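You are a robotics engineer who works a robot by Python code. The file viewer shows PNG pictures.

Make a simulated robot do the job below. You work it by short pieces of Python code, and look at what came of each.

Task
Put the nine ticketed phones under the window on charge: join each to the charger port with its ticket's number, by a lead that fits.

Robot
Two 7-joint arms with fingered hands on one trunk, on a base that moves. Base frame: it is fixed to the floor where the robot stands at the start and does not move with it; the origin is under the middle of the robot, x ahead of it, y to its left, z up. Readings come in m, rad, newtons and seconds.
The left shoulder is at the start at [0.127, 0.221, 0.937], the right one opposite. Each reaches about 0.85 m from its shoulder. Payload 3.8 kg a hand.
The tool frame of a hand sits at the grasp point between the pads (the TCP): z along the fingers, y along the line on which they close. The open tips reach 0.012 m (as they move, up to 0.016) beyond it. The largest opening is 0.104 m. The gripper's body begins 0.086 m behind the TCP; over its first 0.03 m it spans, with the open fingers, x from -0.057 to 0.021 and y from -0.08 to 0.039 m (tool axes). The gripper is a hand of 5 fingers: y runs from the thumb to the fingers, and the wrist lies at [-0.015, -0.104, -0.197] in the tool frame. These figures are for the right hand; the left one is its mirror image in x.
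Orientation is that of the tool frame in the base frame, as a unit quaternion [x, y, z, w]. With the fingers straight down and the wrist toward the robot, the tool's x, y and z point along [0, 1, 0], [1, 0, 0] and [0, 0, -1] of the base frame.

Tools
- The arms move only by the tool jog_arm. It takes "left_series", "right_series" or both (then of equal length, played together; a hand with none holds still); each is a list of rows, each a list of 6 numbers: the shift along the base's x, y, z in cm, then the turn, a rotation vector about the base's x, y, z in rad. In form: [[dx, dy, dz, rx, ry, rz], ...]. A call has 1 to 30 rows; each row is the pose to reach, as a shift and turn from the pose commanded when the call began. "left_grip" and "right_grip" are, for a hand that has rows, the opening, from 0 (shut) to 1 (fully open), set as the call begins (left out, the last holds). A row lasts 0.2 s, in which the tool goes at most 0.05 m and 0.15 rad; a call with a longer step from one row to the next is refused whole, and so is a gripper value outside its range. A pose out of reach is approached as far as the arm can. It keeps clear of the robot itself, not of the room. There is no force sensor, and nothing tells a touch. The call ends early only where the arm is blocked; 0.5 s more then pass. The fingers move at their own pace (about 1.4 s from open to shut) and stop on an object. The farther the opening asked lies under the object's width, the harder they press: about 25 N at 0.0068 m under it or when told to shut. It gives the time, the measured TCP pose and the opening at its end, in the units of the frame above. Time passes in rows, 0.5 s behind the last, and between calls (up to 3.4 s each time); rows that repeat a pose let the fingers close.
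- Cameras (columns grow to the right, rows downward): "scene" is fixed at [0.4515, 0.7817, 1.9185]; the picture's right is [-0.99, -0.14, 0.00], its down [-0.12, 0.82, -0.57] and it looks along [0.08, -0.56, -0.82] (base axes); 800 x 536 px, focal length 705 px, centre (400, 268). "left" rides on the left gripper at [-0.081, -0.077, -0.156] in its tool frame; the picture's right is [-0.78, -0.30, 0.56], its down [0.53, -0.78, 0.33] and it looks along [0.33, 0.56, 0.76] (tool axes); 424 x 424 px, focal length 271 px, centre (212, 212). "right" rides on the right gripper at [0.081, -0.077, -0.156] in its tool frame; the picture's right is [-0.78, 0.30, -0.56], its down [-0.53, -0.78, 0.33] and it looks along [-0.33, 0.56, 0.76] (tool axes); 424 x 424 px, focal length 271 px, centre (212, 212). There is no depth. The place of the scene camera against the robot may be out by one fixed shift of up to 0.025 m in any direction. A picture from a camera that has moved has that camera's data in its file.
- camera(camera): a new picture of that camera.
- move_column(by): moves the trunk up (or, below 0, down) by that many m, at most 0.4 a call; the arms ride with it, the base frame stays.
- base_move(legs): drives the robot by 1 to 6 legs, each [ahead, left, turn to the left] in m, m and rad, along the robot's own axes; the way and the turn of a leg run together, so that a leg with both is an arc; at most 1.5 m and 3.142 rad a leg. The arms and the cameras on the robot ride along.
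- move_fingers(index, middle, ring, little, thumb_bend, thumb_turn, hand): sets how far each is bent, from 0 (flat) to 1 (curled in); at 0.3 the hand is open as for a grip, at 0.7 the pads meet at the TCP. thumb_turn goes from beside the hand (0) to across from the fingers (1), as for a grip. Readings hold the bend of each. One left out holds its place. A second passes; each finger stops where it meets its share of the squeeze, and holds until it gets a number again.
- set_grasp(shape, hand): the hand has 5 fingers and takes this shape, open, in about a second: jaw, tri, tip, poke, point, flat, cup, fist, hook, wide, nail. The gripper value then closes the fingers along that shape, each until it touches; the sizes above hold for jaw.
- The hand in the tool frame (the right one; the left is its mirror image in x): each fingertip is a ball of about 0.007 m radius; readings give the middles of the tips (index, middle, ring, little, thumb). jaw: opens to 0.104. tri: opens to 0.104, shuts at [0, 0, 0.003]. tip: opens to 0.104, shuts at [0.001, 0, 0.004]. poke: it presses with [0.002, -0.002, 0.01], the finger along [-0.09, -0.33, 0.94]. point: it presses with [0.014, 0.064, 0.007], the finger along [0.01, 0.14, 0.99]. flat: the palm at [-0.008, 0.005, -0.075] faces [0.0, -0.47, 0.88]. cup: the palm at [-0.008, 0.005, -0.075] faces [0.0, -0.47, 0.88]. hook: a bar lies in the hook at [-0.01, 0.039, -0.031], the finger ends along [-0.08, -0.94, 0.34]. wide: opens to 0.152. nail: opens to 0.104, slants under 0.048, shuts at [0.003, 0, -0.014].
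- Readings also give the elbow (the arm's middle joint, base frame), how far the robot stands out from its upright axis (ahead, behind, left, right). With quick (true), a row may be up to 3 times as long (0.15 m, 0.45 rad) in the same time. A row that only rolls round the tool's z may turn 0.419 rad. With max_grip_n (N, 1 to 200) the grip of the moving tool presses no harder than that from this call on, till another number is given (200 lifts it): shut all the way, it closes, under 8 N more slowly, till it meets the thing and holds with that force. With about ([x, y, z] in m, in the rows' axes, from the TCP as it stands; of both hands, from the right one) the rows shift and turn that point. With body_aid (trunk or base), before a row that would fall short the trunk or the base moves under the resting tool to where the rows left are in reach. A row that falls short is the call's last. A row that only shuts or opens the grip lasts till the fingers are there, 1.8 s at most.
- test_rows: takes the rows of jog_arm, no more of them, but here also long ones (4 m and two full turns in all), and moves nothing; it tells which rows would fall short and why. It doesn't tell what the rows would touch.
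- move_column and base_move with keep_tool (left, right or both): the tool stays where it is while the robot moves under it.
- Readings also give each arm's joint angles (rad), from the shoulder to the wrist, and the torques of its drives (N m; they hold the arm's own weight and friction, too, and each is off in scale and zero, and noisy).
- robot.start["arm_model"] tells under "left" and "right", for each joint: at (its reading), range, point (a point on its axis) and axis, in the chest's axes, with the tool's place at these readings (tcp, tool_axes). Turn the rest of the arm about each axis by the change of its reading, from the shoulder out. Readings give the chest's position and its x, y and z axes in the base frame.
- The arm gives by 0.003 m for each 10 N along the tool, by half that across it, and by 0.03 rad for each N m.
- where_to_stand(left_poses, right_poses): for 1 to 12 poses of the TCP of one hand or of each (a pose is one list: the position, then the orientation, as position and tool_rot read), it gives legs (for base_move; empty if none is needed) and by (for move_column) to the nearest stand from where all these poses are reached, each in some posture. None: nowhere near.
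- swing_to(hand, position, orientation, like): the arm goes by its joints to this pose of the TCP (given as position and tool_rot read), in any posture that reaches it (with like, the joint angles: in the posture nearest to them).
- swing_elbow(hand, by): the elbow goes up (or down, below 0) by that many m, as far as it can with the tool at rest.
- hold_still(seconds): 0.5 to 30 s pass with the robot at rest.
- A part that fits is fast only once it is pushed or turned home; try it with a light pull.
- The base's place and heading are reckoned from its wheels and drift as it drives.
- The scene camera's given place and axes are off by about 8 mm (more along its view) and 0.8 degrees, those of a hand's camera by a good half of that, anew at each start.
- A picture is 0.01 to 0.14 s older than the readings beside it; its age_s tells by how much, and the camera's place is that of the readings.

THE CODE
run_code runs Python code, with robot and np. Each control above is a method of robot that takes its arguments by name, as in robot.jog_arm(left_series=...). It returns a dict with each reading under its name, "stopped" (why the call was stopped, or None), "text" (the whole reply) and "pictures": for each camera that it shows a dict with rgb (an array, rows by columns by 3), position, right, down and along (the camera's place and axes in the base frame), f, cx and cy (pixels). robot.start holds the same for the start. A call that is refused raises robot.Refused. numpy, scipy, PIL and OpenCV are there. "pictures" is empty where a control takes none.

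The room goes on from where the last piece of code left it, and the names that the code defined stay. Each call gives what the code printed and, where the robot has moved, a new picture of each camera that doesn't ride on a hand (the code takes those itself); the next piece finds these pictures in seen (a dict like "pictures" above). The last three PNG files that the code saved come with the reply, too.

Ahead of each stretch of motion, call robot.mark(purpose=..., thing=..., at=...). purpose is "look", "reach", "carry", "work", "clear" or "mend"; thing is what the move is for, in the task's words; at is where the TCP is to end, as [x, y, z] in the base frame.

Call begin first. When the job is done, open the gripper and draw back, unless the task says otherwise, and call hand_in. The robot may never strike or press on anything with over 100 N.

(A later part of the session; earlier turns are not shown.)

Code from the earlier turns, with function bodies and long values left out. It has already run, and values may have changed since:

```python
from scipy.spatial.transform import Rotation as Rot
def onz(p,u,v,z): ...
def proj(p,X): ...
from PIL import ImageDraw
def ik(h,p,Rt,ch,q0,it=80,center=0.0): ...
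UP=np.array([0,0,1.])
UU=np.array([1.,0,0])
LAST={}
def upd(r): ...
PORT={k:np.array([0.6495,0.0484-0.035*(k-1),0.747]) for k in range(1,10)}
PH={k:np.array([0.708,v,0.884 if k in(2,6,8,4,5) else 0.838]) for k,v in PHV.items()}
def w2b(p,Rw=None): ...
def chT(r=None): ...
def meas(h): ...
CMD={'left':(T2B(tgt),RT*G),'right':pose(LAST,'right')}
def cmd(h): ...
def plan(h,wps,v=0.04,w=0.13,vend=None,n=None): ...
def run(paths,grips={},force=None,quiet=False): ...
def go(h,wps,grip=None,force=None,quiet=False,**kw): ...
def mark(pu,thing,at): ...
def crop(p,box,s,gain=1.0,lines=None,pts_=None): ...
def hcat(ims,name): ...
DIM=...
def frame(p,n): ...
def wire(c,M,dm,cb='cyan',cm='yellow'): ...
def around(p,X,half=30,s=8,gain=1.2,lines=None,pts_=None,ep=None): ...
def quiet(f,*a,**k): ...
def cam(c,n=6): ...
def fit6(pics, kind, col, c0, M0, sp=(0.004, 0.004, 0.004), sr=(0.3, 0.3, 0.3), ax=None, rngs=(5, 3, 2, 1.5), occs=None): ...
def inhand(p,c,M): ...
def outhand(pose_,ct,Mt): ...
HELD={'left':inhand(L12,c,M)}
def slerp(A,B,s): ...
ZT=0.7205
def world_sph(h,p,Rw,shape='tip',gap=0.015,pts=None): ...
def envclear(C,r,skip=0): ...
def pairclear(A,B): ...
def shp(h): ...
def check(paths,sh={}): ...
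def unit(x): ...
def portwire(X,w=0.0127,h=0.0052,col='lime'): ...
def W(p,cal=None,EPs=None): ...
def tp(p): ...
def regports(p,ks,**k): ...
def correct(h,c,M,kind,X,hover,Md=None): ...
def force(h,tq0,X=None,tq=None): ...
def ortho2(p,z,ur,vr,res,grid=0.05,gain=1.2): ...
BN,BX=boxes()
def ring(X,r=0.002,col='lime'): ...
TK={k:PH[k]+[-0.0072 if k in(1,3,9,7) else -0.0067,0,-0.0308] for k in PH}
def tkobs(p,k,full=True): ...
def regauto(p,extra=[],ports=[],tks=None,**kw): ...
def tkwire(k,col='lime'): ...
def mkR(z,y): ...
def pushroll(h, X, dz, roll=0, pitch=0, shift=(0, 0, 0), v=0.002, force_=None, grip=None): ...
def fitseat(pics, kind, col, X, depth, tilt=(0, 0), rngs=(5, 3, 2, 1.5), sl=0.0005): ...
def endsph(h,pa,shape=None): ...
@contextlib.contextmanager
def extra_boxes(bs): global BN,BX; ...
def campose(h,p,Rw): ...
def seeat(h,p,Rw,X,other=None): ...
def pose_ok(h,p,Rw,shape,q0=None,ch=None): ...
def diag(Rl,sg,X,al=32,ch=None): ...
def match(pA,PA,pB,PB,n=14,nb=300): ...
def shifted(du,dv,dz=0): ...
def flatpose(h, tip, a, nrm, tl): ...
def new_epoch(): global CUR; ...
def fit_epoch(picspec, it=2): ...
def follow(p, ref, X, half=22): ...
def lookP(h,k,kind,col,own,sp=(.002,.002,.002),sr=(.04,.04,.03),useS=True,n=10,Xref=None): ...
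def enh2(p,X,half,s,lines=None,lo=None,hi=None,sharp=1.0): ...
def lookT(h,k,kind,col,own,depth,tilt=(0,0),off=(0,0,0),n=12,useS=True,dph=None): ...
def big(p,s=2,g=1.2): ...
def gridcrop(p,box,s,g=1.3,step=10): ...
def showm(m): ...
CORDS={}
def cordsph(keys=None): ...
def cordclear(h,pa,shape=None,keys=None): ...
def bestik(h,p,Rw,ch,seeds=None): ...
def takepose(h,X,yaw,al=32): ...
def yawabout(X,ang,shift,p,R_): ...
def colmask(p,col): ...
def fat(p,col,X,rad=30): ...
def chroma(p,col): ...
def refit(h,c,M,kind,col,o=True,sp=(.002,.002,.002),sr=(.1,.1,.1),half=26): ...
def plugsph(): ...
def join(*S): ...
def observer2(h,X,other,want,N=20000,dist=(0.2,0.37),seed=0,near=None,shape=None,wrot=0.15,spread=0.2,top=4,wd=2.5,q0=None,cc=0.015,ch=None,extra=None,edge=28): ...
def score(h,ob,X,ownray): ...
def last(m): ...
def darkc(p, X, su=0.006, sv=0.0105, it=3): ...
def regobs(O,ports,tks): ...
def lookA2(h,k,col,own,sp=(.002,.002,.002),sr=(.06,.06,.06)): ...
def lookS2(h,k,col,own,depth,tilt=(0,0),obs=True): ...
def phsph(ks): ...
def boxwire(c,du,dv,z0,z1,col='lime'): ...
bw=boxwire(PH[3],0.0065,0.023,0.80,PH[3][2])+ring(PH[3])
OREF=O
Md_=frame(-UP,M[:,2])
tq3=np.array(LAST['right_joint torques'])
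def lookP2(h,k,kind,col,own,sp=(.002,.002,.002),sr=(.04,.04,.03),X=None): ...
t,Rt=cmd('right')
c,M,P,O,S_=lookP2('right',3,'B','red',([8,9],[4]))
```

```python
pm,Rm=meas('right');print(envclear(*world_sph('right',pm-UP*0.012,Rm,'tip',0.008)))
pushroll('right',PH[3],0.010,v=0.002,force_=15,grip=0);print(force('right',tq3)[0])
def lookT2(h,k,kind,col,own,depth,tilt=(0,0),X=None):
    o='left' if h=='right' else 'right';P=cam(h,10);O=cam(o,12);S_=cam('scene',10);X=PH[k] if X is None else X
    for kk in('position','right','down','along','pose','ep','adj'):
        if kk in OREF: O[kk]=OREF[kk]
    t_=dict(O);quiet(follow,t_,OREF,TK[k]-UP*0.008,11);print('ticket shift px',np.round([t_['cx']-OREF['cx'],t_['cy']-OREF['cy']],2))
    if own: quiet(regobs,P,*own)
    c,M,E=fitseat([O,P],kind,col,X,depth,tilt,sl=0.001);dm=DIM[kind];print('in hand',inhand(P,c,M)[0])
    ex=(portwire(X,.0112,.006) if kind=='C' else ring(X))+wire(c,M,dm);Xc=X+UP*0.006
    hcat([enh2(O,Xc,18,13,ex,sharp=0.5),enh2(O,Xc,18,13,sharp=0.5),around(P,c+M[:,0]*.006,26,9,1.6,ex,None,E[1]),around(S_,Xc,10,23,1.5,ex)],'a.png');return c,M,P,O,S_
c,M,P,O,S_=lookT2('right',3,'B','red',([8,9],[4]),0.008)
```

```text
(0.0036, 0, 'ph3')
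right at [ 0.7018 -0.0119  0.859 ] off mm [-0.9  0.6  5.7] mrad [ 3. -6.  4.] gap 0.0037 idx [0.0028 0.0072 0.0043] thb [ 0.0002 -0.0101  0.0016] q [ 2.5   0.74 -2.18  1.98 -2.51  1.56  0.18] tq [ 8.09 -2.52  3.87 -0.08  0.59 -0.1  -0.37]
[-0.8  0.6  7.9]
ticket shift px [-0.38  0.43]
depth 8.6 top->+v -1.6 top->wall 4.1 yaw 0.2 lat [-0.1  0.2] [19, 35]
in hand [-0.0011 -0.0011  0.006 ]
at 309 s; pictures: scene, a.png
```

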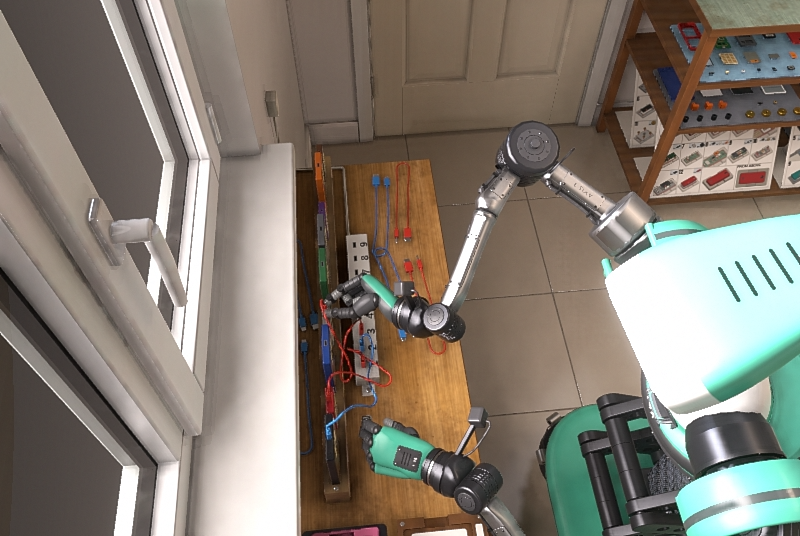

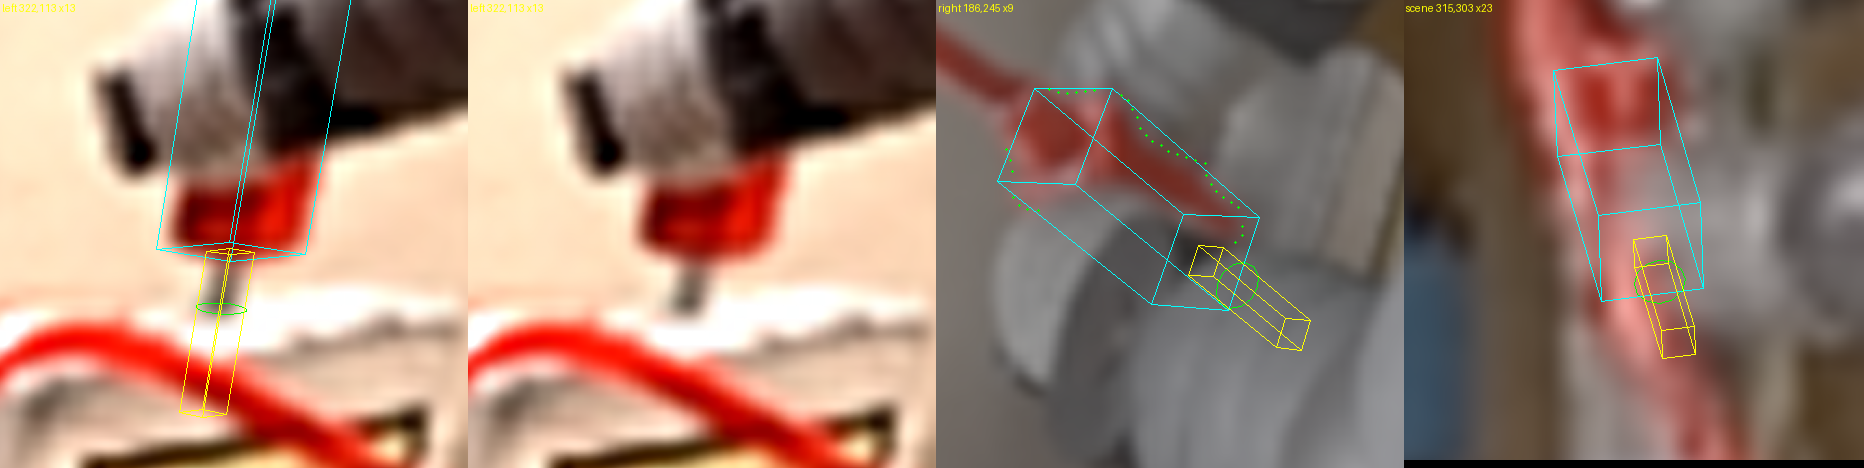

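```python
pushroll('right',PH[3],0.009,shift=(-0.0012,0,0),v=0.002,force_=17,grip=0);print(force('right',tq3)[0])
c,M,P,O,S_=lookT2('right',3,'B','red',([8,9],[4]),0.012)
```

```text
right at [ 0.6987 -0.0126  0.8535] off mm [-2.7 -0.1  9.2] mrad [  1. -10.   3.] gap 0.0031 idx [0.0003 0.007  0.0038] thb [ 0.0024 -0.0102  0.0024] q [ 2.48  0.74 -2.18  1.98 -2.53  1.56  0.2 ] tq [ 5.86 -3.31  2.41  0.79  1.32 -0.44 -0.45]
[-0.4 -0.1 11.7]
ticket shift px [-0.32  1.07]
depth 11.7 top->+v 0.3 top->wall -2.7 yaw -1.4 lat [-0.3  0.5] [10, 33]
in hand [ 0.0018 -0.0022  0.0042]
at 310 s; pictures: scene, a.png
```

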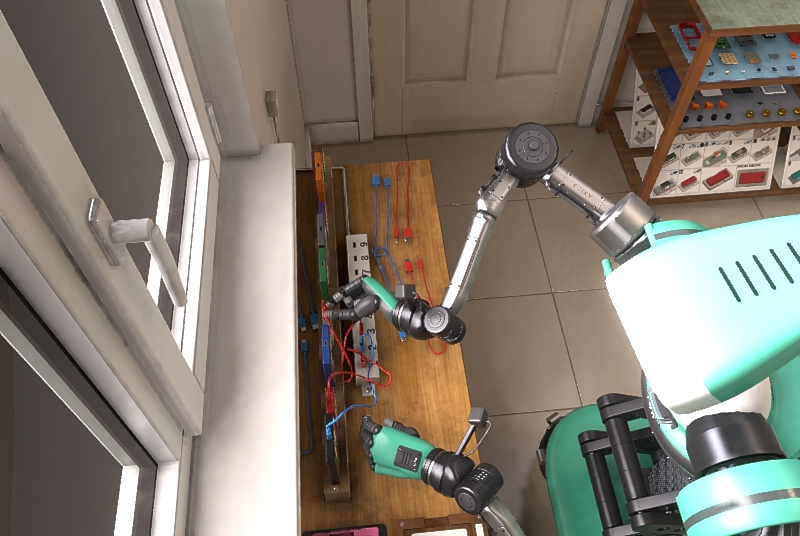

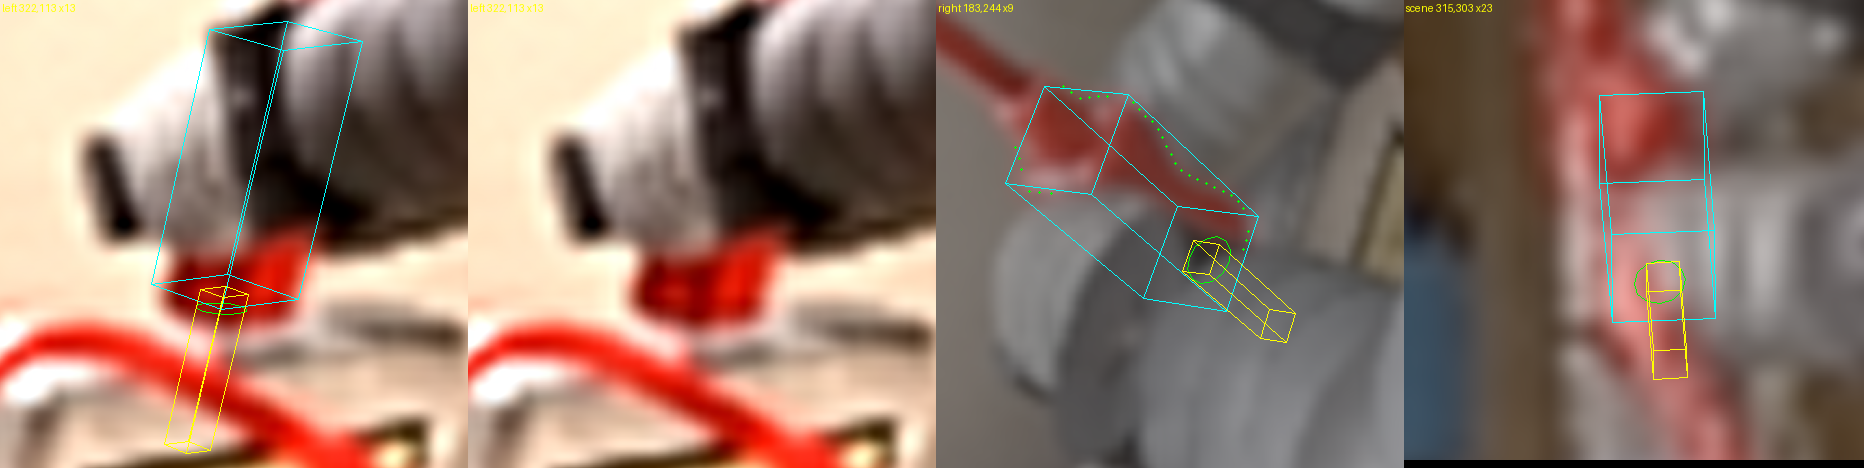

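```python
pushroll('right',PH[3],0.002,v=0.002);print(force('right',tq3)[0])
pushroll('right',PH[3],-0.018,shift=(0.001,0,0),v=0.004);print(force('right',tq3)[0])
c,M,P,O,S_=lookT2('right',3,'B','red',([8,9],[4]),0.011)
```

```text
right at [ 0.6993 -0.0128  0.8513] off mm [-2.2 -0.3  9. ] mrad [  2. -13.   1.] gap 0.0038 idx [0.0003 0.007  0.0038] thb [ 0.0035 -0.0109  0.0017] q [ 2.48  0.74 -2.18  1.98 -2.53  1.56  0.2 ] tq [ 4.44 -3.73  1.86  1.4   1.85 -0.78 -0.58]
[-0.3 -1.  14.1]
right at [ 0.7019 -0.0134  0.8629] off mm [-0.5 -0.9  2.6] mrad [4. 1. 4.] gap 0.0034 idx [0.0003 0.007  0.0038] thb [-0.0003 -0.0101  0.0022] q [ 2.5   0.75 -2.16  1.98 -2.5   1.56  0.16] tq [12.63 -3.37  7.34 -1.9  -1.15  0.5   0.04]
[-1.7  0.6 -0.7]
ticket shift px [0. 0.]
depth 6.5 top->+v 0.9 top->wall 5.4 yaw 0.5 lat [-0.7 -0.8] [18, 36]
in hand [-0.0025 -0.0012  0.006 ]
at 312 s; pictures: scene, a.png
```

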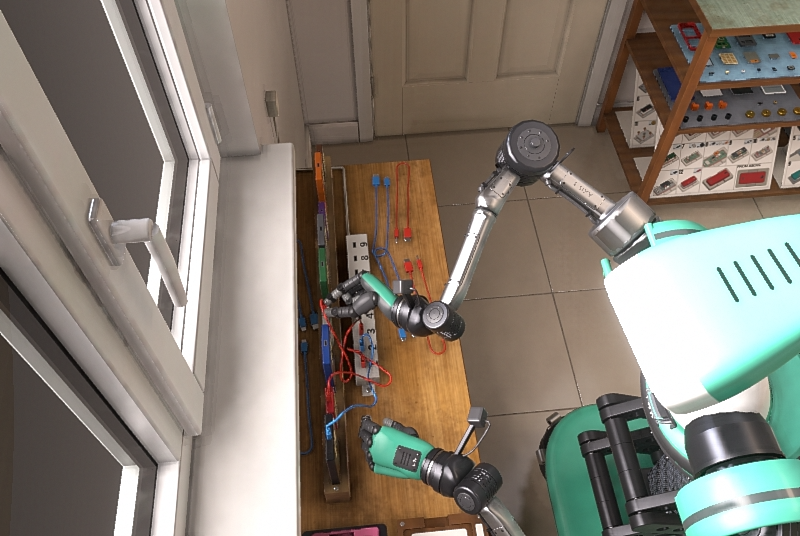

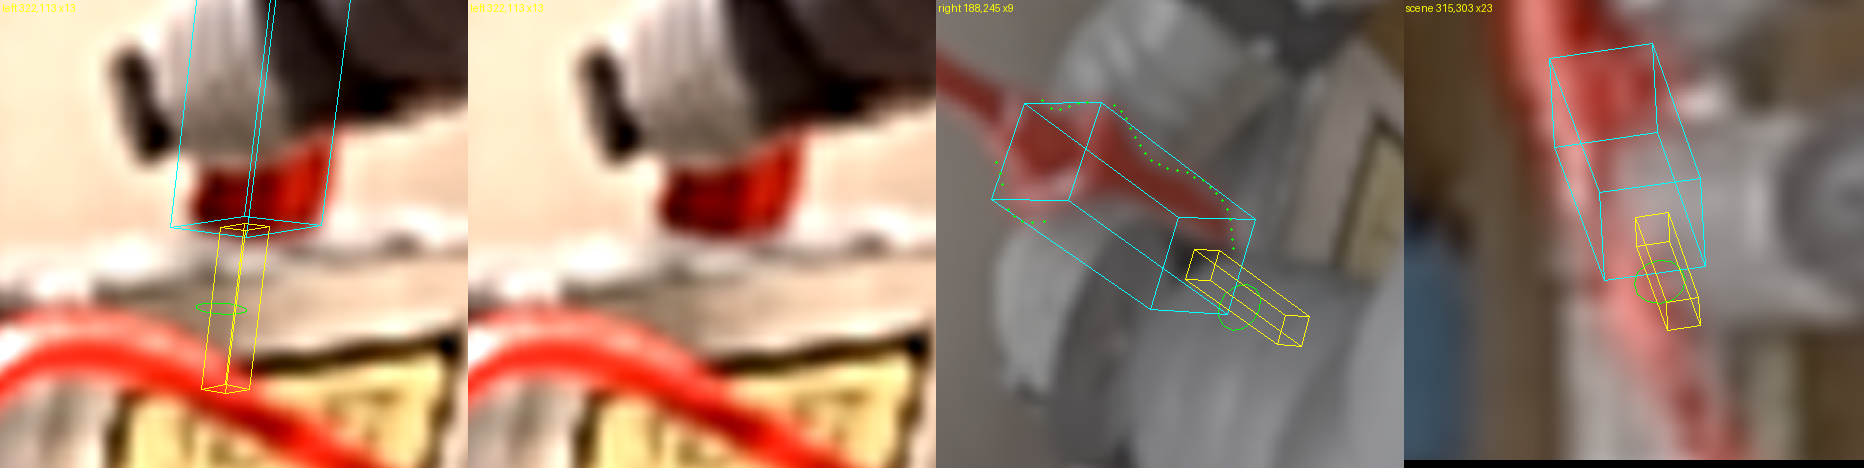

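```python
pushroll('right',PH[3],0.009,v=0.003);print(force('right',tq3)[0])
t,Rt=cmd('right');zt=Rt.apply([0,0,1])
pa=[(t,Rt)]+plan('right',[(t-zt*0.02+UP*0.004,Rt),(t-zt*0.06+np.array([0,-0.01,0.02]),Rt),(np.array([0.58,-0.05,0.92]),Rt)],v=0.025)
check({'right':pa},{'right':('tip',0.018)})
mark('clear','red lead at phone 3',pa[-1][0]);run({'right':pa},{'right':0.18})
O=cam('left',10);P=cam('right',10);S_=cam('scene',10)
hcat([big(O),big(P)],'h.png')
```

```text
right at [ 0.7023 -0.0109  0.8558] off mm [-0.1  1.6  4.5] mrad [ 4. -1.  4.] gap 0.0034 idx [0.0003 0.007  0.0038] thb [-0.0003 -0.0101  0.0022] q [ 2.48  0.74 -2.17  1.97 -2.52  1.56  0.18] tq [10.48 -2.22  5.33 -0.69 -0.19  0.34 -0.18]
[0.2 1.1 3.5]
right n 8 err 0.0000 margin 0.07 |j6| 1.58 body ((0.0126, 6, 'ph3'), 0) fingers ((0.0015, 0, 'ph3'), 0) q [ 2.42  1.18 -1.82  2.44 -2.54  1.84 -0.08]
between (0.0837, 1)
right at [ 0.5794 -0.0509  0.9213] off mm [-0.6 -0.9  1.3] mrad [4. 4. 4.] gap 0.0183 idx [0.0002 0.0171 0.003 ] thb [ 0.0004 -0.0173  0.0024] q [ 2.68  1.15 -2.05  2.44 -2.46  1.78 -0.02] tq [ 7.71 -5.4   6.15 -1.28 -0.93  0.25 -0.01]
at 317 s; pictures: scene, h.png
```

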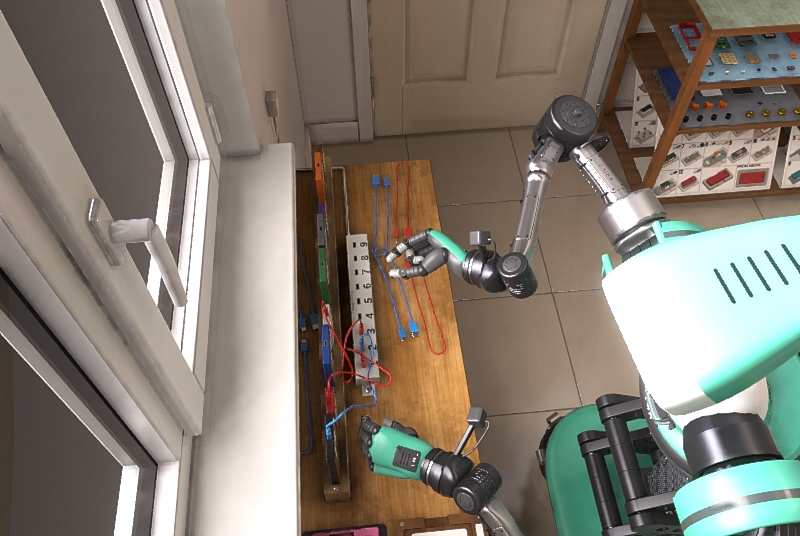

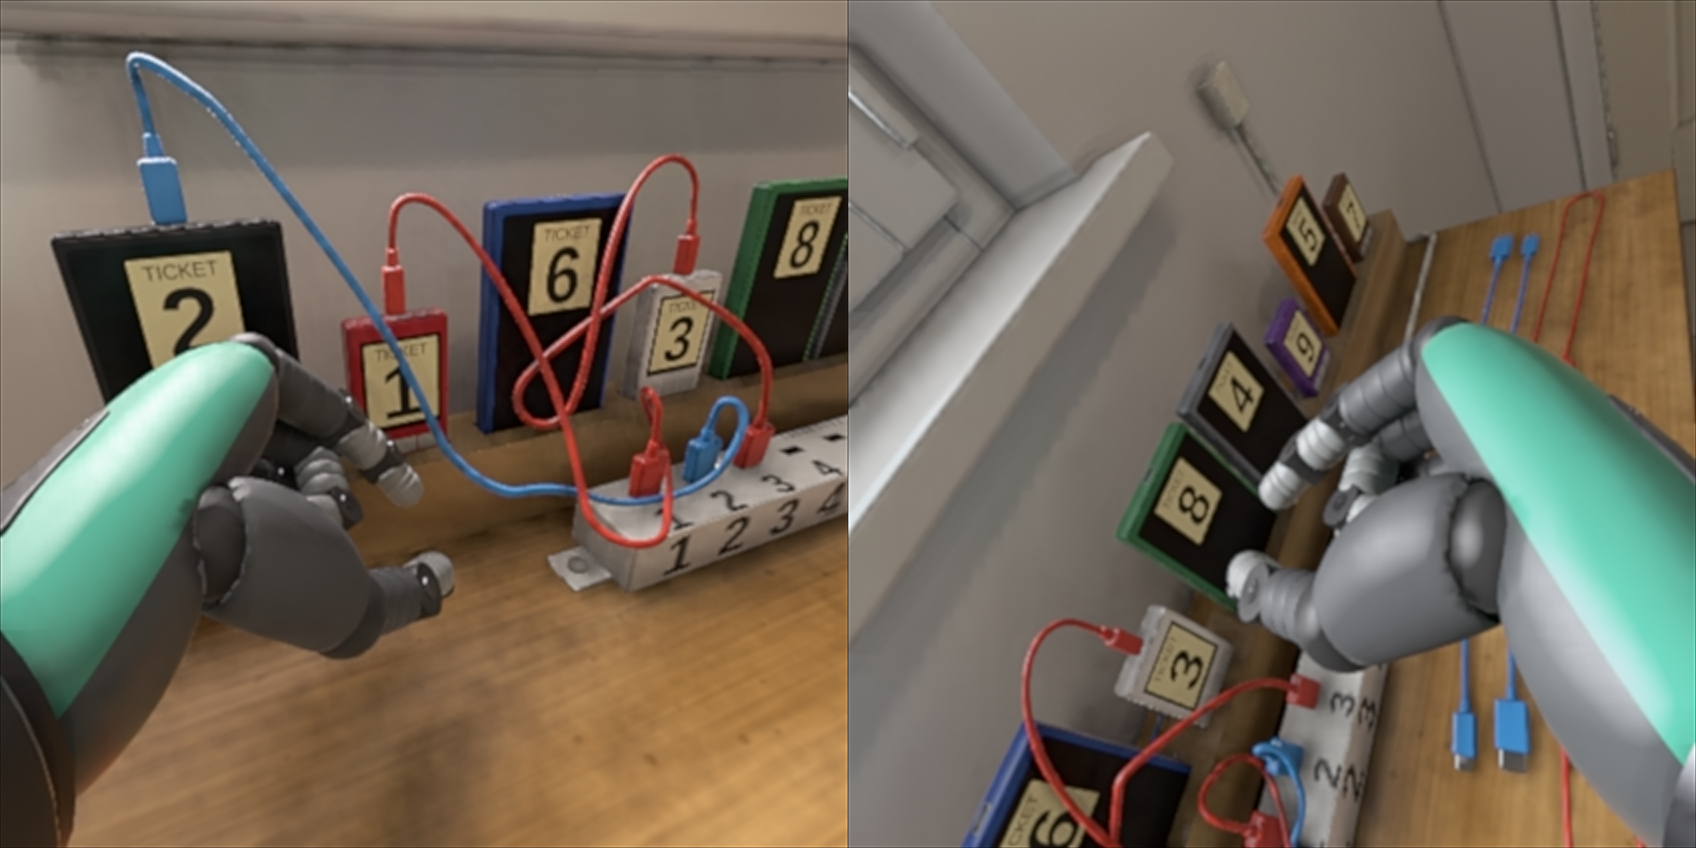

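```python
CORDS[3]=np.array([(0.647,-0.022,0.775),(0.648,-0.021,0.805),(0.655,-0.008,0.835),(0.668,0.014,0.85),(0.685,0.05,0.83),(0.692,0.08,0.80),(0.685,0.075,0.782),(0.68,0.06,0.80),(0.69,0.04,0.86),(0.70,0.015,0.895),(0.7057,-0.008,0.89),(0.7057,-0.01,0.845)])
quiet(regports,S_,[4,5,6,7,8,9],sp=0.001,sr=0.0001)
ortho2(S_,ZT+0.002,(0.66,0.82),(-0.12,0.36),0.0003,0.02,1.6).save('a.png')
for seeds in([None],):
    for du,dv in[(0,0.22),(0.05,0.24),(0.07,0.26),(0.1,0.3)]:
        print(du,dv,end=' ')
        for tip,a in[((0.77,0.185,0.728),(0.1,-0.85,-0.5)),((0.77,0.31,0.728),(0.1,-0.85,-0.5)),((0.66,0.31,0.728),(0.3,-0.75,-0.6)),((0.52,0.3,0.728),(0.3,-0.75,-0.6))]:
            p,G=flatpose('left',tip,a,(-1,0,0),(0.028,0.104,-0.022));q,e,m=bestik('left',p,G,shifted(du,dv),[LAST['left_joint angles'],[1.5,0.8,-1,1.2,-1.5,1.2,-2.2]]);print('| e %.3f m %.2f'%(e,m),np.round(q,1),end=' ')
        print()
```

```text
0 0.22 | e 0.000 m 0.01 [ 1.7  0.2 -0.9  0.5 -1.2  1.5 -3. ] | e 0.043 m 0.00 [ 1.8  0.3 -0.8  0.3 -1.3  1.7 -3. ] | e 0.000 m 0.46 [ 1.3  0.9 -0.7  1.7 -1.3  1.2 -2.5] | e 0.000 m 0.24 [ 0.8  1.2 -0.5  2.3 -1.3  1.  -2.4] 
0.05 0.24 | e 0.000 m 0.27 [ 1.6  0.4 -0.9  1.  -1.2  1.4 -2.7] | e 0.000 m 0.13 [ 1.5  0.6 -0.8  1.  -1.1  1.5 -2.9] | e 0.000 m 0.58 [ 1.2  1.  -0.7  1.9 -1.3  1.2 -2.4] | e 0.000 m 0.05 [ 0.7  1.4 -0.4  2.5 -1.3  0.9 -2.3] 
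0.07 0.26 | e 0.000 m 0.34 [ 1.5  0.4 -0.9  1.2 -1.2  1.3 -2.7] | e 0.000 m 0.21 [ 1.5  0.6 -0.8  1.2 -1.1  1.5 -2.8] | e 0.000 m 0.49 [ 1.2  1.  -0.7  2.  -1.4  1.1 -2.3] | e 0.016 m 0.00 [ 0.7  1.3 -0.4  2.5 -1.4  0.9 -2.2] 
0.1 0.3 | e 0.000 m 0.46 [ 1.5  0.4 -0.9  1.3 -1.3  1.2 -2.5] | e 0.000 m 0.33 [ 1.4  0.6 -0.8  1.4 -1.2  1.4 -2.7] | e 0.000 m 0.37 [ 1.2  0.9 -0.8  2.1 -1.5  1.1 -2.2] | e 0.071 m 0.00 [ 0.8  1.2 -0.6  2.5 -1.6  0.9 -1.9]
at 317 s; pictures: a.png
```

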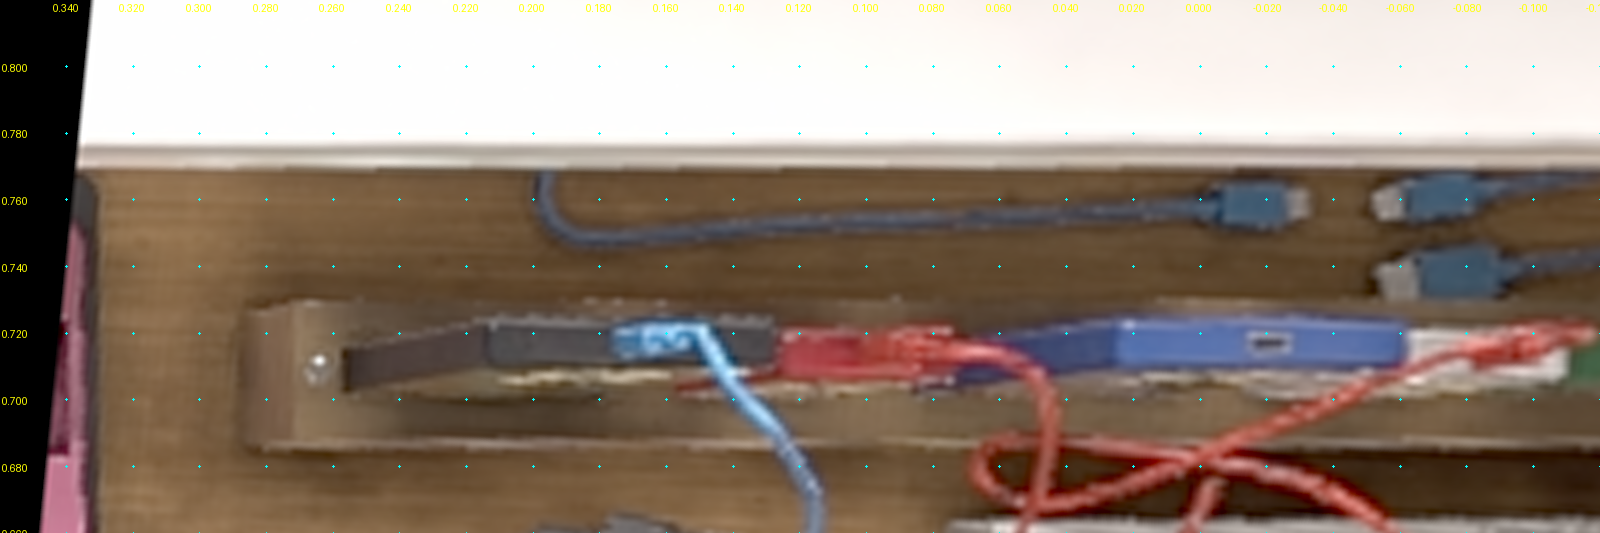

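```python
TL=(0.028,0.104,-0.022)
pS,GS=flatpose('left',(0.58,0.28,0.785),(0.22,-0.8,-0.55),(-1,0,0),TL);print(pS,GS.apply([0,0,1]),GS.apply([0,1,0]))
tl,Rl=cmd('left');pa=plan('left',[((0.58,0.25,0.805),slerp(Rl,GS,0.3)),(pS,GS)],v=0.04);check({'left':pa});cordclear('left',pa)
mark('reach','blue lead behind the rack',(0.77,0.187,0.728));run({'left':pa})
upd(robot.set_grasp(shape='flat',hand='left'));print(np.array(LAST['left_fingertips']),[ (k,LAST[k]) for k in LAST if 'bend' in k or 'finger' in k and 'left' in k])
O=cam('left',10);P=cam('right',10);S_=cam('scene',10)
hcat([big(O),crop(S_,(330,380,560,536),4,1.3)],'h.png')
```

```text
[0.4835 0.3008 0.8333] [-0.5975 -0.6608 -0.4543] [ 0.8019 -0.4924 -0.3385]
left n 9 err 0.0000 margin 0.30 |j6| 0.79 body ((0.0427, 7, 'rack'), 0) fingers ((0.0448, 2, 'ph2'), 0) q [ 1.25  1.01 -0.66  1.97 -1.14  1.24 -2.39]
between (0.1691, 0)
cords left (0.0341, 0, 0, [0.627, 0.152, 0.814])
left at [0.4835 0.2999 0.8346] off mm [ 0.1 -0.9  1.3] mrad [ 1.  1. -2.] gap 0.0228 idx [0.     0.0187 0.0034] thb [-0.0003 -0.0197  0.0037] q [ 1.19  0.95 -0.56  1.97 -1.2   1.3  -2.36] tq [10.47  3.45  7.74  1.77  0.46 -0.71 -0.12]
[[-0.0094  0.0909 -0.0202]
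 [ 0.0123  0.1004 -0.0129]
 [ 0.0319  0.0891 -0.0155]
 [ 0.0565  0.0678 -0.0294]
 [-0.0467  0.0534 -0.0467]] [('left_finger_gap', 0.0959), ('left_bend', [0.05, 0.05, 0.08, 0.12, 0.32, 0.08]), ('left_fingertips', [[-0.0094, 0.0909, -0.0202], [0.0123, 0.1004, -0.0129], [0.0319, 0.0891, -0.0155], [0.0565, 0.0678, -0.0294], [-0.0467, 0.0534, -0.0467]]), ('right_bend', [0.61, 0.93, 0.95, 0.96, 0.62, 1.0])]
at 321 s; pictures: scene, h.png
```

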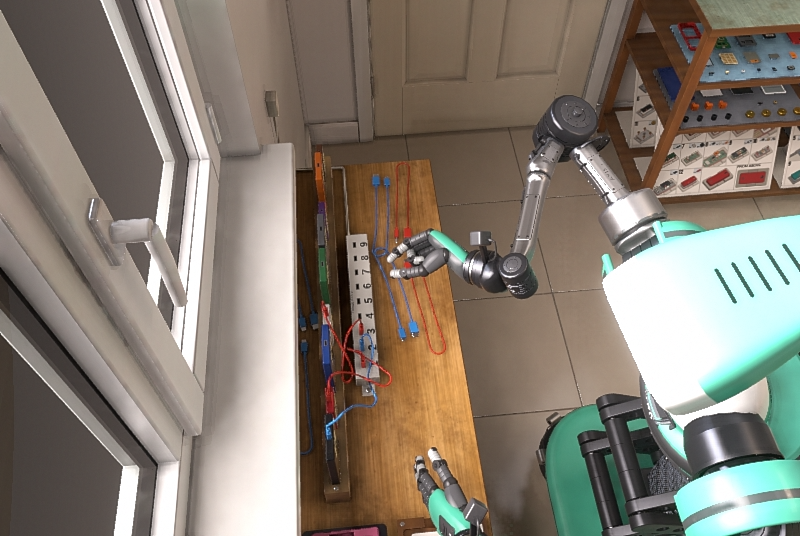

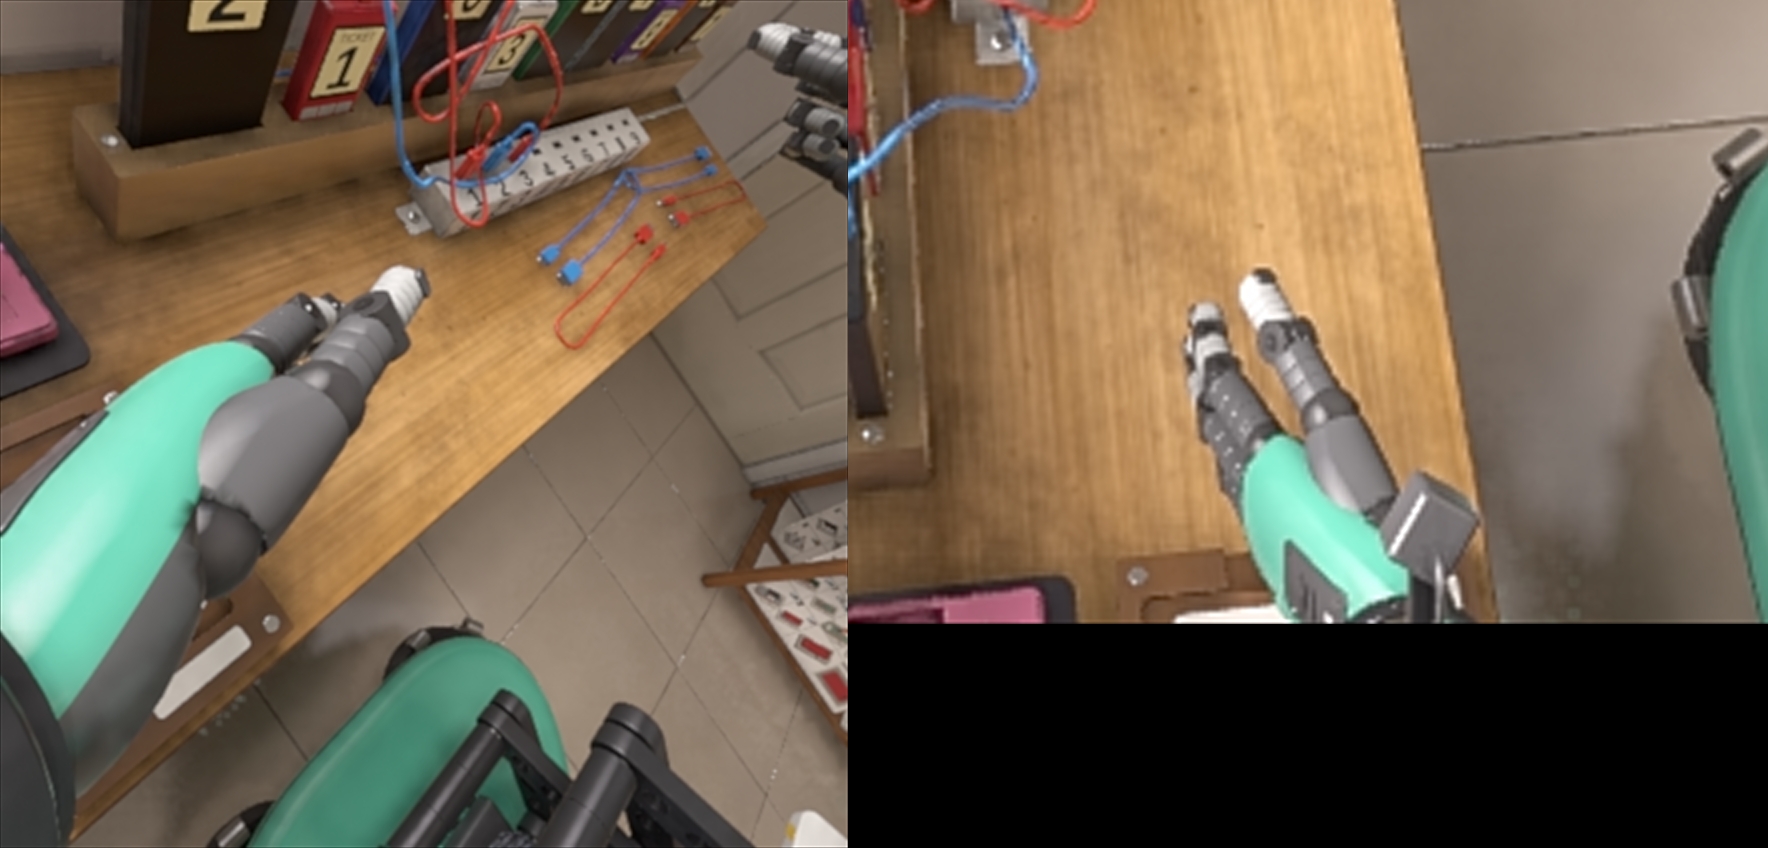

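```python
MCP=np.array([(0.008,0.024,-0.070),(-0.011,0.027,-0.068),(-0.028,0.023,-0.070),(-0.045,0.016,-0.075)])
def flatsph(h):
    T=np.array(LAST[h+'_fingertips']).copy()
    if h=='left': T[:,0]*=-1
    A=[(*T[i],0.0075) for i in(2,3,1,0,4)]
    for i in range(4):
        d=T[i]-MCP[i];nb=unit(np.array([0,d[2],-d[1]]))
        for s,r in((0.78,0.008),(0.55,0.0095),(0.3,0.0098),(0.05,0.011)): A.append((*(MCP[i]+d*s+nb*0.004*np.sin(np.pi*s)),r))
    B=np.array([0.018,-0.036,-0.102]);d=T[4]-B
    for s,r in((0.82,0.0095),(0.62,0.0105),(0.42,0.014),(0.22,0.017),(0.0,0.014)): A.append((*(B+d*s),r))
    A+=[(0,0.010,-0.082,0.017),(0,-0.01,-0.098,0.02),(0,-0.03,-0.115,0.021),(-0.036,0.006,-0.084,0.017),(-0.036,-0.012,-0.099,0.02),(-0.036,-0.03,-0.115,0.021),(-0.015,-0.055,-0.138,0.034),(-0.015,-0.08,-0.167,0.037),(-0.015,-0.104,-0.197,0.046),(0.084,-0.08,-0.165,0.023),(0.045,-0.07,-0.155,0.013)]
    A=np.array(A)
    if h=='left': A[:,0]*=-1
    return A
def drawsph(p,box,s,sp,g=1.3):
    im=crop(p,box,s,g);d=ImageDraw.Draw(im);q=W(p)
    for C,r in zip(*sp):
        z=(C-q['position'])@q['along']
        if z<0.04: continue
        x,y=(proj(q,C)-box[:2]+.5)*s;rr=q['f']*r/z*s;d.ellipse([x-rr,y-rr,x+rr,y+rr],outline='yellow')
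    return im
FL=flatsph('left');sp=world_sph('left',*meas('left'),FL)
hcat([drawsph(O,(0,100,280,424),2,sp),drawsph(S_,(400,435,510,536),7,sp)],'a.png')
```

```text
at 321 s; pictures: a.png
```

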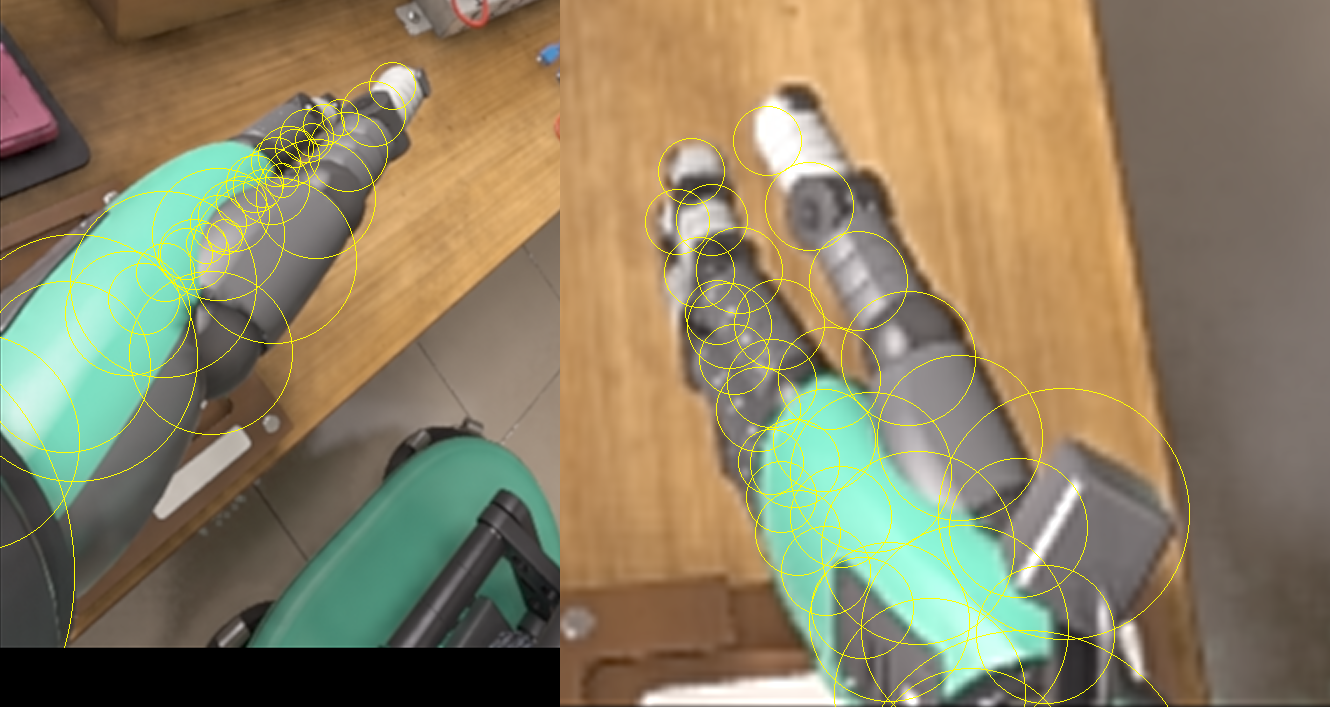

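```python
print(W(S_)['position'],[np.round(onz(W(S_),*proj(W(S_),np.array([0.769,0.2,ZT+0.002])),z),4) for z in(0.955,0.98)])
NB=np.array([0,0.647,-0.763])
def flatsph2(h):
    A=flatsph(h);s=-1 if h=='left' else 1
    ex=[(s*x,y+0.0045,z-0.0055,r) for x,y,z,r in[(0,0.010,-0.082,0.017),(0,-0.01,-0.098,0.02),(0,-0.03,-0.115,0.021),(-0.036,0.006,-0.084,0.017),(-0.036,-0.012,-0.099,0.02),(-0.036,-0.03,-0.115,0.021)]]
    ex+=[(*(A[i,:3]-NB*0.003),A[i,3]) for i in(4,21,22)]
    return np.vstack([A,ex])
FL=flatsph2('left');BX[BN.index('sill')][0]=0.741
def flatrot(th,yaw,lean,side=1):
    # th: slope down; yaw: axis toward the wall; lean: thumb side toward the robot; side=1: from the left
    t,y,l=np.radians([th,yaw,lean]);a=np.array([np.sin(y)*np.cos(t),-side*np.cos(y)*np.cos(t),-np.sin(t)]);n0=unit(-UU+a*a[0]);up=np.cross(a,n0);up*=np.sign(up[2]);n=n0*np.cos(l)-up*np.sin(l)
    return Rot.from_matrix(frame(a,n)@frame([0,0.76,0.65],[0,-0.65,0.76]).T)
def flatclear(h,A,hook,tip,G,cords=None,v=False):
    p=np.array(tip)-G.apply(A[hook,:3]);C,r=world_sph(h,p,G,A);d=np.linalg.norm(np.maximum(np.maximum(BX[None,:,0::2]-C[:,None],C[:,None]-BX[None,:,1::2]),0),axis=2)-r[:,None]
    low=C[:,2]-r-(C[hook,2]-r[hook]);low[hook]=9;d[:,0]=9
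    if v: print({BN[j]:(round(float(d[:,j].min()),4),int(d[:,j].argmin())) for j in range(len(BN)) if d[:,j].min()<0.03},'next lowest %.4f'%low.min(),int(low.argmin()))
    m=d.min()
    if cords is not None: m=min(m,pairclear((C,r),cords)+0.004)
    return m,low.min()
cs2=cordsph([2]);cs2=join(cs2,(np.array([PH[2]+UP*z for z in(0.005,0.012,0.02)]),np.full(3,0.006)))
for hook,lowmin in((0,-0.0005),(0,-0.008),(1,0.0)):
    res=[]
    for th in range(14,56,2):
        for yaw in range(0,26,2):
            for lean in range(-20,31,5):
                G=flatrot(th,yaw,lean)
                for u in(0.762,0.768,0.774):
                    m,lo=flatclear('left',FL,hook,(u,0.187,0.7285),G,cs2)
                    if lo>lowmin: res.append((round(m,4),th,yaw,lean,u))
    res.sort(reverse=True);print(hook,lowmin,res[:4]);r=res[0];flatclear('left',FL,hook,(r[4],0.187,0.7285),flatrot(*r[1:4]),v=True)
```

```text
[0.6312 0.662  1.9219] [array([0.7423, 0.2896, 0.955 ]), array([0.7394, 0.2992, 0.98  ])]
0 -0.0005 [(np.float64(-0.0073), 44, 24, -5, 0.774), (np.float64(-0.0089), 44, 24, -10, 0.768), (np.float64(-0.0098), 44, 22, -5, 0.768), (np.float64(-0.0106), 46, 22, -10, 0.762)]
{'rack': (0.01, 20), 'wall': (0.0087, 2), 'sill': (-0.0067, 34), 'ph2': (-0.0073, 32), 'ph1': (0.0276, 45)} next lowest -0.0003 1
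0 -0.008 [(np.float64(0.0008), 32, 12, 10, 0.774), (np.float64(0.0003), 34, 10, 15, 0.774), (np.float64(-0.0001), 36, 8, 20, 0.774), (np.float64(-0.0001), 32, 10, 15, 0.774)]
{'rack': (0.0125, 29), 'wall': (0.0148, 2), 'sill': (0.001, 35), 'ph2': (0.0008, 24)} next lowest -0.0074 1
1 0.0 [(np.float64(0.0079), 16, 10, 5, 0.774), (np.float64(0.0078), 14, 10, 5, 0.774), (np.float64(0.0064), 14, 8, 5, 0.768), (np.float64(0.0063), 16, 10, -5, 0.768)]
{'rack': (0.0101, 30), 'wall': (0.0079, 2), 'sill': (0.009, 35), 'other': (0.0247, 31), 'ph2': (0.0101, 25)} next lowest 0.0064 17
at 321 s; pictures: none, as the robot has not moved
```

```python
def fp(h,A,hook,tip,th,yaw,lean=0,side=1):
    G=flatrot(th,yaw,lean,side) if yaw<45 else Rot.from_euler('z',side*(yaw-40),degrees=True)*flatrot(th,40,lean,side)
    return np.array(tip,float),G
def flatrot(th,yaw,lean,side=1):
    t,l=np.radians([th,lean]);a=np.array([0,-side*np.cos(t),-np.sin(t)]);up=np.array([0,-side*np.sin(t),np.cos(t)]);n=-UU*np.cos(l)-up*np.sin(l)
    return Rot.from_euler('z',side*yaw,degrees=True)*Rot.from_matrix(frame(a,n)@frame([0,0.76,0.65],[0,-0.65,0.76]).T)
def planpt(h,pt,wps,start=None,v=0.03,w=0.1,vend=None):
    # plan for a point fixed in the tool; wps: (point, rotation)
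    keep=CMD[h];p0,R0=start or cmd(h);CMD[h]=w2b(p0+R0.apply(pt),R0)
    try: pa=plan(h,wps,v=v,w=w,vend=vend)
    finally: CMD[h]=keep
    return [(p-G.apply(pt),G) for p,G in pa]
def flatcheck(h,A,pa,ch=None,q0=None,cords=None,every=1,hook=1):
    q=np.array(LAST[h+'_joint angles'] if q0 is None else q0);ch=chT() if ch is None else ch
    for i,(p,G) in enumerate(pa):
        q,e,m,pts=ik(h,p,G,ch,q,20,0.3);C,r=world_sph(h,p,G,A,0,pts);d=np.linalg.norm(np.maximum(np.maximum(BX[None,:,0::2]-C[:,None],C[:,None]-BX[None,:,1::2]),0),axis=2)-r[:,None];d[hook,0]=9
        if i%every==0 or i==len(pa)-1: print(i,np.round(C[hook],3),'e%.3f m%.2f'%(e,m),' '.join('%s %.0f(%d)'%(BN[j],1e3*d[:,j].min(),d[:,j].argmin()) for j in range(len(BN)) if d[:,j].min()<0.018),'' if cords is None else 'cord %.0f'%(1e3*pairclear((C,r),cords)))
    return q
LT=FL[1,:3];zt_=0.7282
W_in=[((0.70,0.345,0.775),flatrot(26,22,0)),((0.752,0.335,0.768),flatrot(18,14,2)),((0.766,0.27,0.750),flatrot(16,10,4)),((0.769,0.20,0.741),flatrot(16,9,4))]
W_out=[((0.769,0.185,zt_+0.006),flatrot(16,9,4)),((0.769,0.186,zt_),flatrot(16,9,4)),((0.767,0.24,zt_),flatrot(22,13,4)),((0.760,0.288,zt_),flatrot(32,30,2)),((0.742,0.308,zt_),flatrot(37,55,0)),((0.69,0.311,zt_),flatrot(37,75,0)),((0.56,0.305,zt_),flatrot(37,80,0)),((0.50,0.26,zt_),flatrot(37,95,0))]
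du,dv=0.06,0.04;st=(cmd('left')[0]+[du,dv,0],cmd('left')[1]);ch=shifted(du,0.218+dv)
pa1=planpt('left',LT,W_in,st);q=flatcheck('left',FL,pa1,ch,cords=cs2)
pa2=planpt('left',LT,W_out,pa1[-1],v=0.02);q=flatcheck('left',FL,pa2,ch,q,cords=cs2)
```

```text
0 [0.625 0.357 0.777] e0.000 m0.56  cord 102
1 [0.647 0.354 0.777] e0.000 m0.63  cord 87
2 [0.674 0.349 0.776] e0.000 m0.69  cord 77
3 [0.701 0.345 0.775] e0.000 m0.66  cord 73
4 [0.727 0.341 0.773] e0.000 m0.52  cord 79
5 [0.745 0.338 0.77 ] e0.000 m0.36 sill 8(35) other 18(1) cord 86
6 [0.758 0.322 0.763] e0.000 m0.24 wall 18(2) sill -8(35) other 12(1) cord 80
7 [0.763 0.296 0.756] e0.000 m0.19 wall 15(2) sill -14(35) other 5(50) cord 66
8 [0.766 0.269 0.75 ] e0.000 m0.17 wall 13(2) sill -12(35) other 0(50) cord 56
9 [0.768 0.241 0.745] e0.000 m0.17 table 17(50) wall 10(34) sill -9(35) other -3(50) cord 51
10 [0.769 0.214 0.742] e0.000 m0.16 table 17(50) rack 16(29) wall 7(34) sill -5(35) other -4(50) ph2 16(24) cord 47
11 [0.769 0.2   0.741] e0.000 m0.16 table 18(50) rack 14(30) wall 7(34) sill -4(35) other -4(50) ph2 13(24) cord 44
0 [0.769 0.19  0.739] e0.000 m0.16 table 18(17) rack 12(30) wall 7(34) sill -3(35) other -4(50) ph2 13(25) cord 42
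1 [0.769 0.191 0.728] e0.000 m0.15 table 7(17) rack 8(30) wall 7(34) sill 7(35) other -6(50) ph2 13(24) cord 50
2 [0.768 0.211 0.728] e0.000 m0.19 table 7(17) rack 11(30) wall 10(2) sill 2(35) other -4(50) ph2 13(24) cord 52
3 [0.768 0.23  0.728] e0.000 m0.25 table 8(17) rack 13(29) wall 9(2) sill -3(35) other -2(50) ph2 17(24) cord 56
4 [0.766 0.25  0.728] e0.000 m0.34 table 8(17) wall 8(2) sill -6(35) other 1(50) cord 59
5 [0.765 0.265 0.728] e0.000 m0.47 table 9(17) wall 5(2) sill -5(35) other 7(50) cord 62
6 [0.763 0.277 0.728] e0.000 m0.60 table 9(17) wall 2(2) sill -1(35) other 10(19) cord 65
7 [0.761 0.286 0.728] e0.000 m0.75 table 8(0) wall -0(2) sill 3(35) other 7(19) cord 68
8 [0.758 0.293 0.728] e0.000 m0.91 table 7(0) wall -2(3) sill 7(35) other 5(18) cord 69
9 [0.755 0.298 0.728] e0.000 m0.90 table 6(0) wall -4(3) sill 12(35) other 1(18) cord 70
10 [0.752 0.303 0.728] e0.000 m0.84 table 5(0) wall -5(3) other -1(18) cord 70
11 [0.748 0.306 0.728] e0.000 m0.78 table 5(0) wall -4(3) other -2(18) cord 70
12 [0.742 0.308 0.728] e0.000 m0.71 table 5(0) wall -2(3) other -2(18) cord 68
13 [0.734 0.309 0.728] e0.000 m0.65 table 5(0) rack 15(1) wall 4(3) other -2(18) cord 66
14 [0.723 0.31  0.728] e0.000 m0.57 table 5(0) rack 14(1) wall 13(3) other -2(18) cord 65
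15 [0.707 0.311 0.728] e0.000 m0.48 table 5(0) rack 14(13) other -1(18) cord 66
16 [0.688 0.311 0.728] e0.000 m0.39 table 5(0) rack 10(0) other -0(18) cord 69
17 [0.668 0.311 0.728] e0.000 m0.34 table 5(0) rack 9(3) other 0(18) cord 74
18 [0.649 0.31  0.728] e0.000 m0.28 table 5(0) rack 10(3) other 1(18) cord 78
19 [0.629 0.31  0.728] e0.000 m0.21 table 5(0) rack 9(3) other 2(18) cord 84
20 [0.61  0.309 0.728] e0.000 m0.15 table 5(0) rack 16(3) other 3(18) cord 92
21 [0.591 0.308 0.728] e0.000 m0.09 table 5(0) other 4(18) cord 102
22 [0.571 0.306 0.728] e0.000 m0.03 table 5(0) other 5(18) cord 115
23 [0.552 0.303 0.728] e0.010 m0.00 table 5(0) other 9(18) cord 128
24 [0.535 0.294 0.728] e0.017 m0.00 table 5(0) cord 132
25 [0.52  0.281 0.728] e0.008 m0.00 table 5(0) cord 130
26 [0.507 0.267 0.728] e0.000 m0.03 table 5(0) cord 128
27 [0.5   0.26  0.728] e0.000 m0.05 table 5(0) cord 128
at 321 s; pictures: none, as the robot has not moved
```

```python
hcat([gridcrop(O,(0,100,160,360),3,1.3,20),gridcrop(S_,(300,505,490,536),6)],'a.png')
print(robot.start['arm_model']['left']['lim'] if 'lim' in robot.start['arm_model']['left'] else None, LAST['left_elbow'])
```

```text
[[-1.1519  2.9671]
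 [-0.4014  2.5656]
 [-2.5656  2.5656]
 [ 0.0349  2.5133]
 [-2.8623  2.8623]
 [-2.0071  2.0071]
 [-3.002   3.002 ]] [0.1111, 0.7116, 0.8222]
at 321 s; pictures: a.png
```

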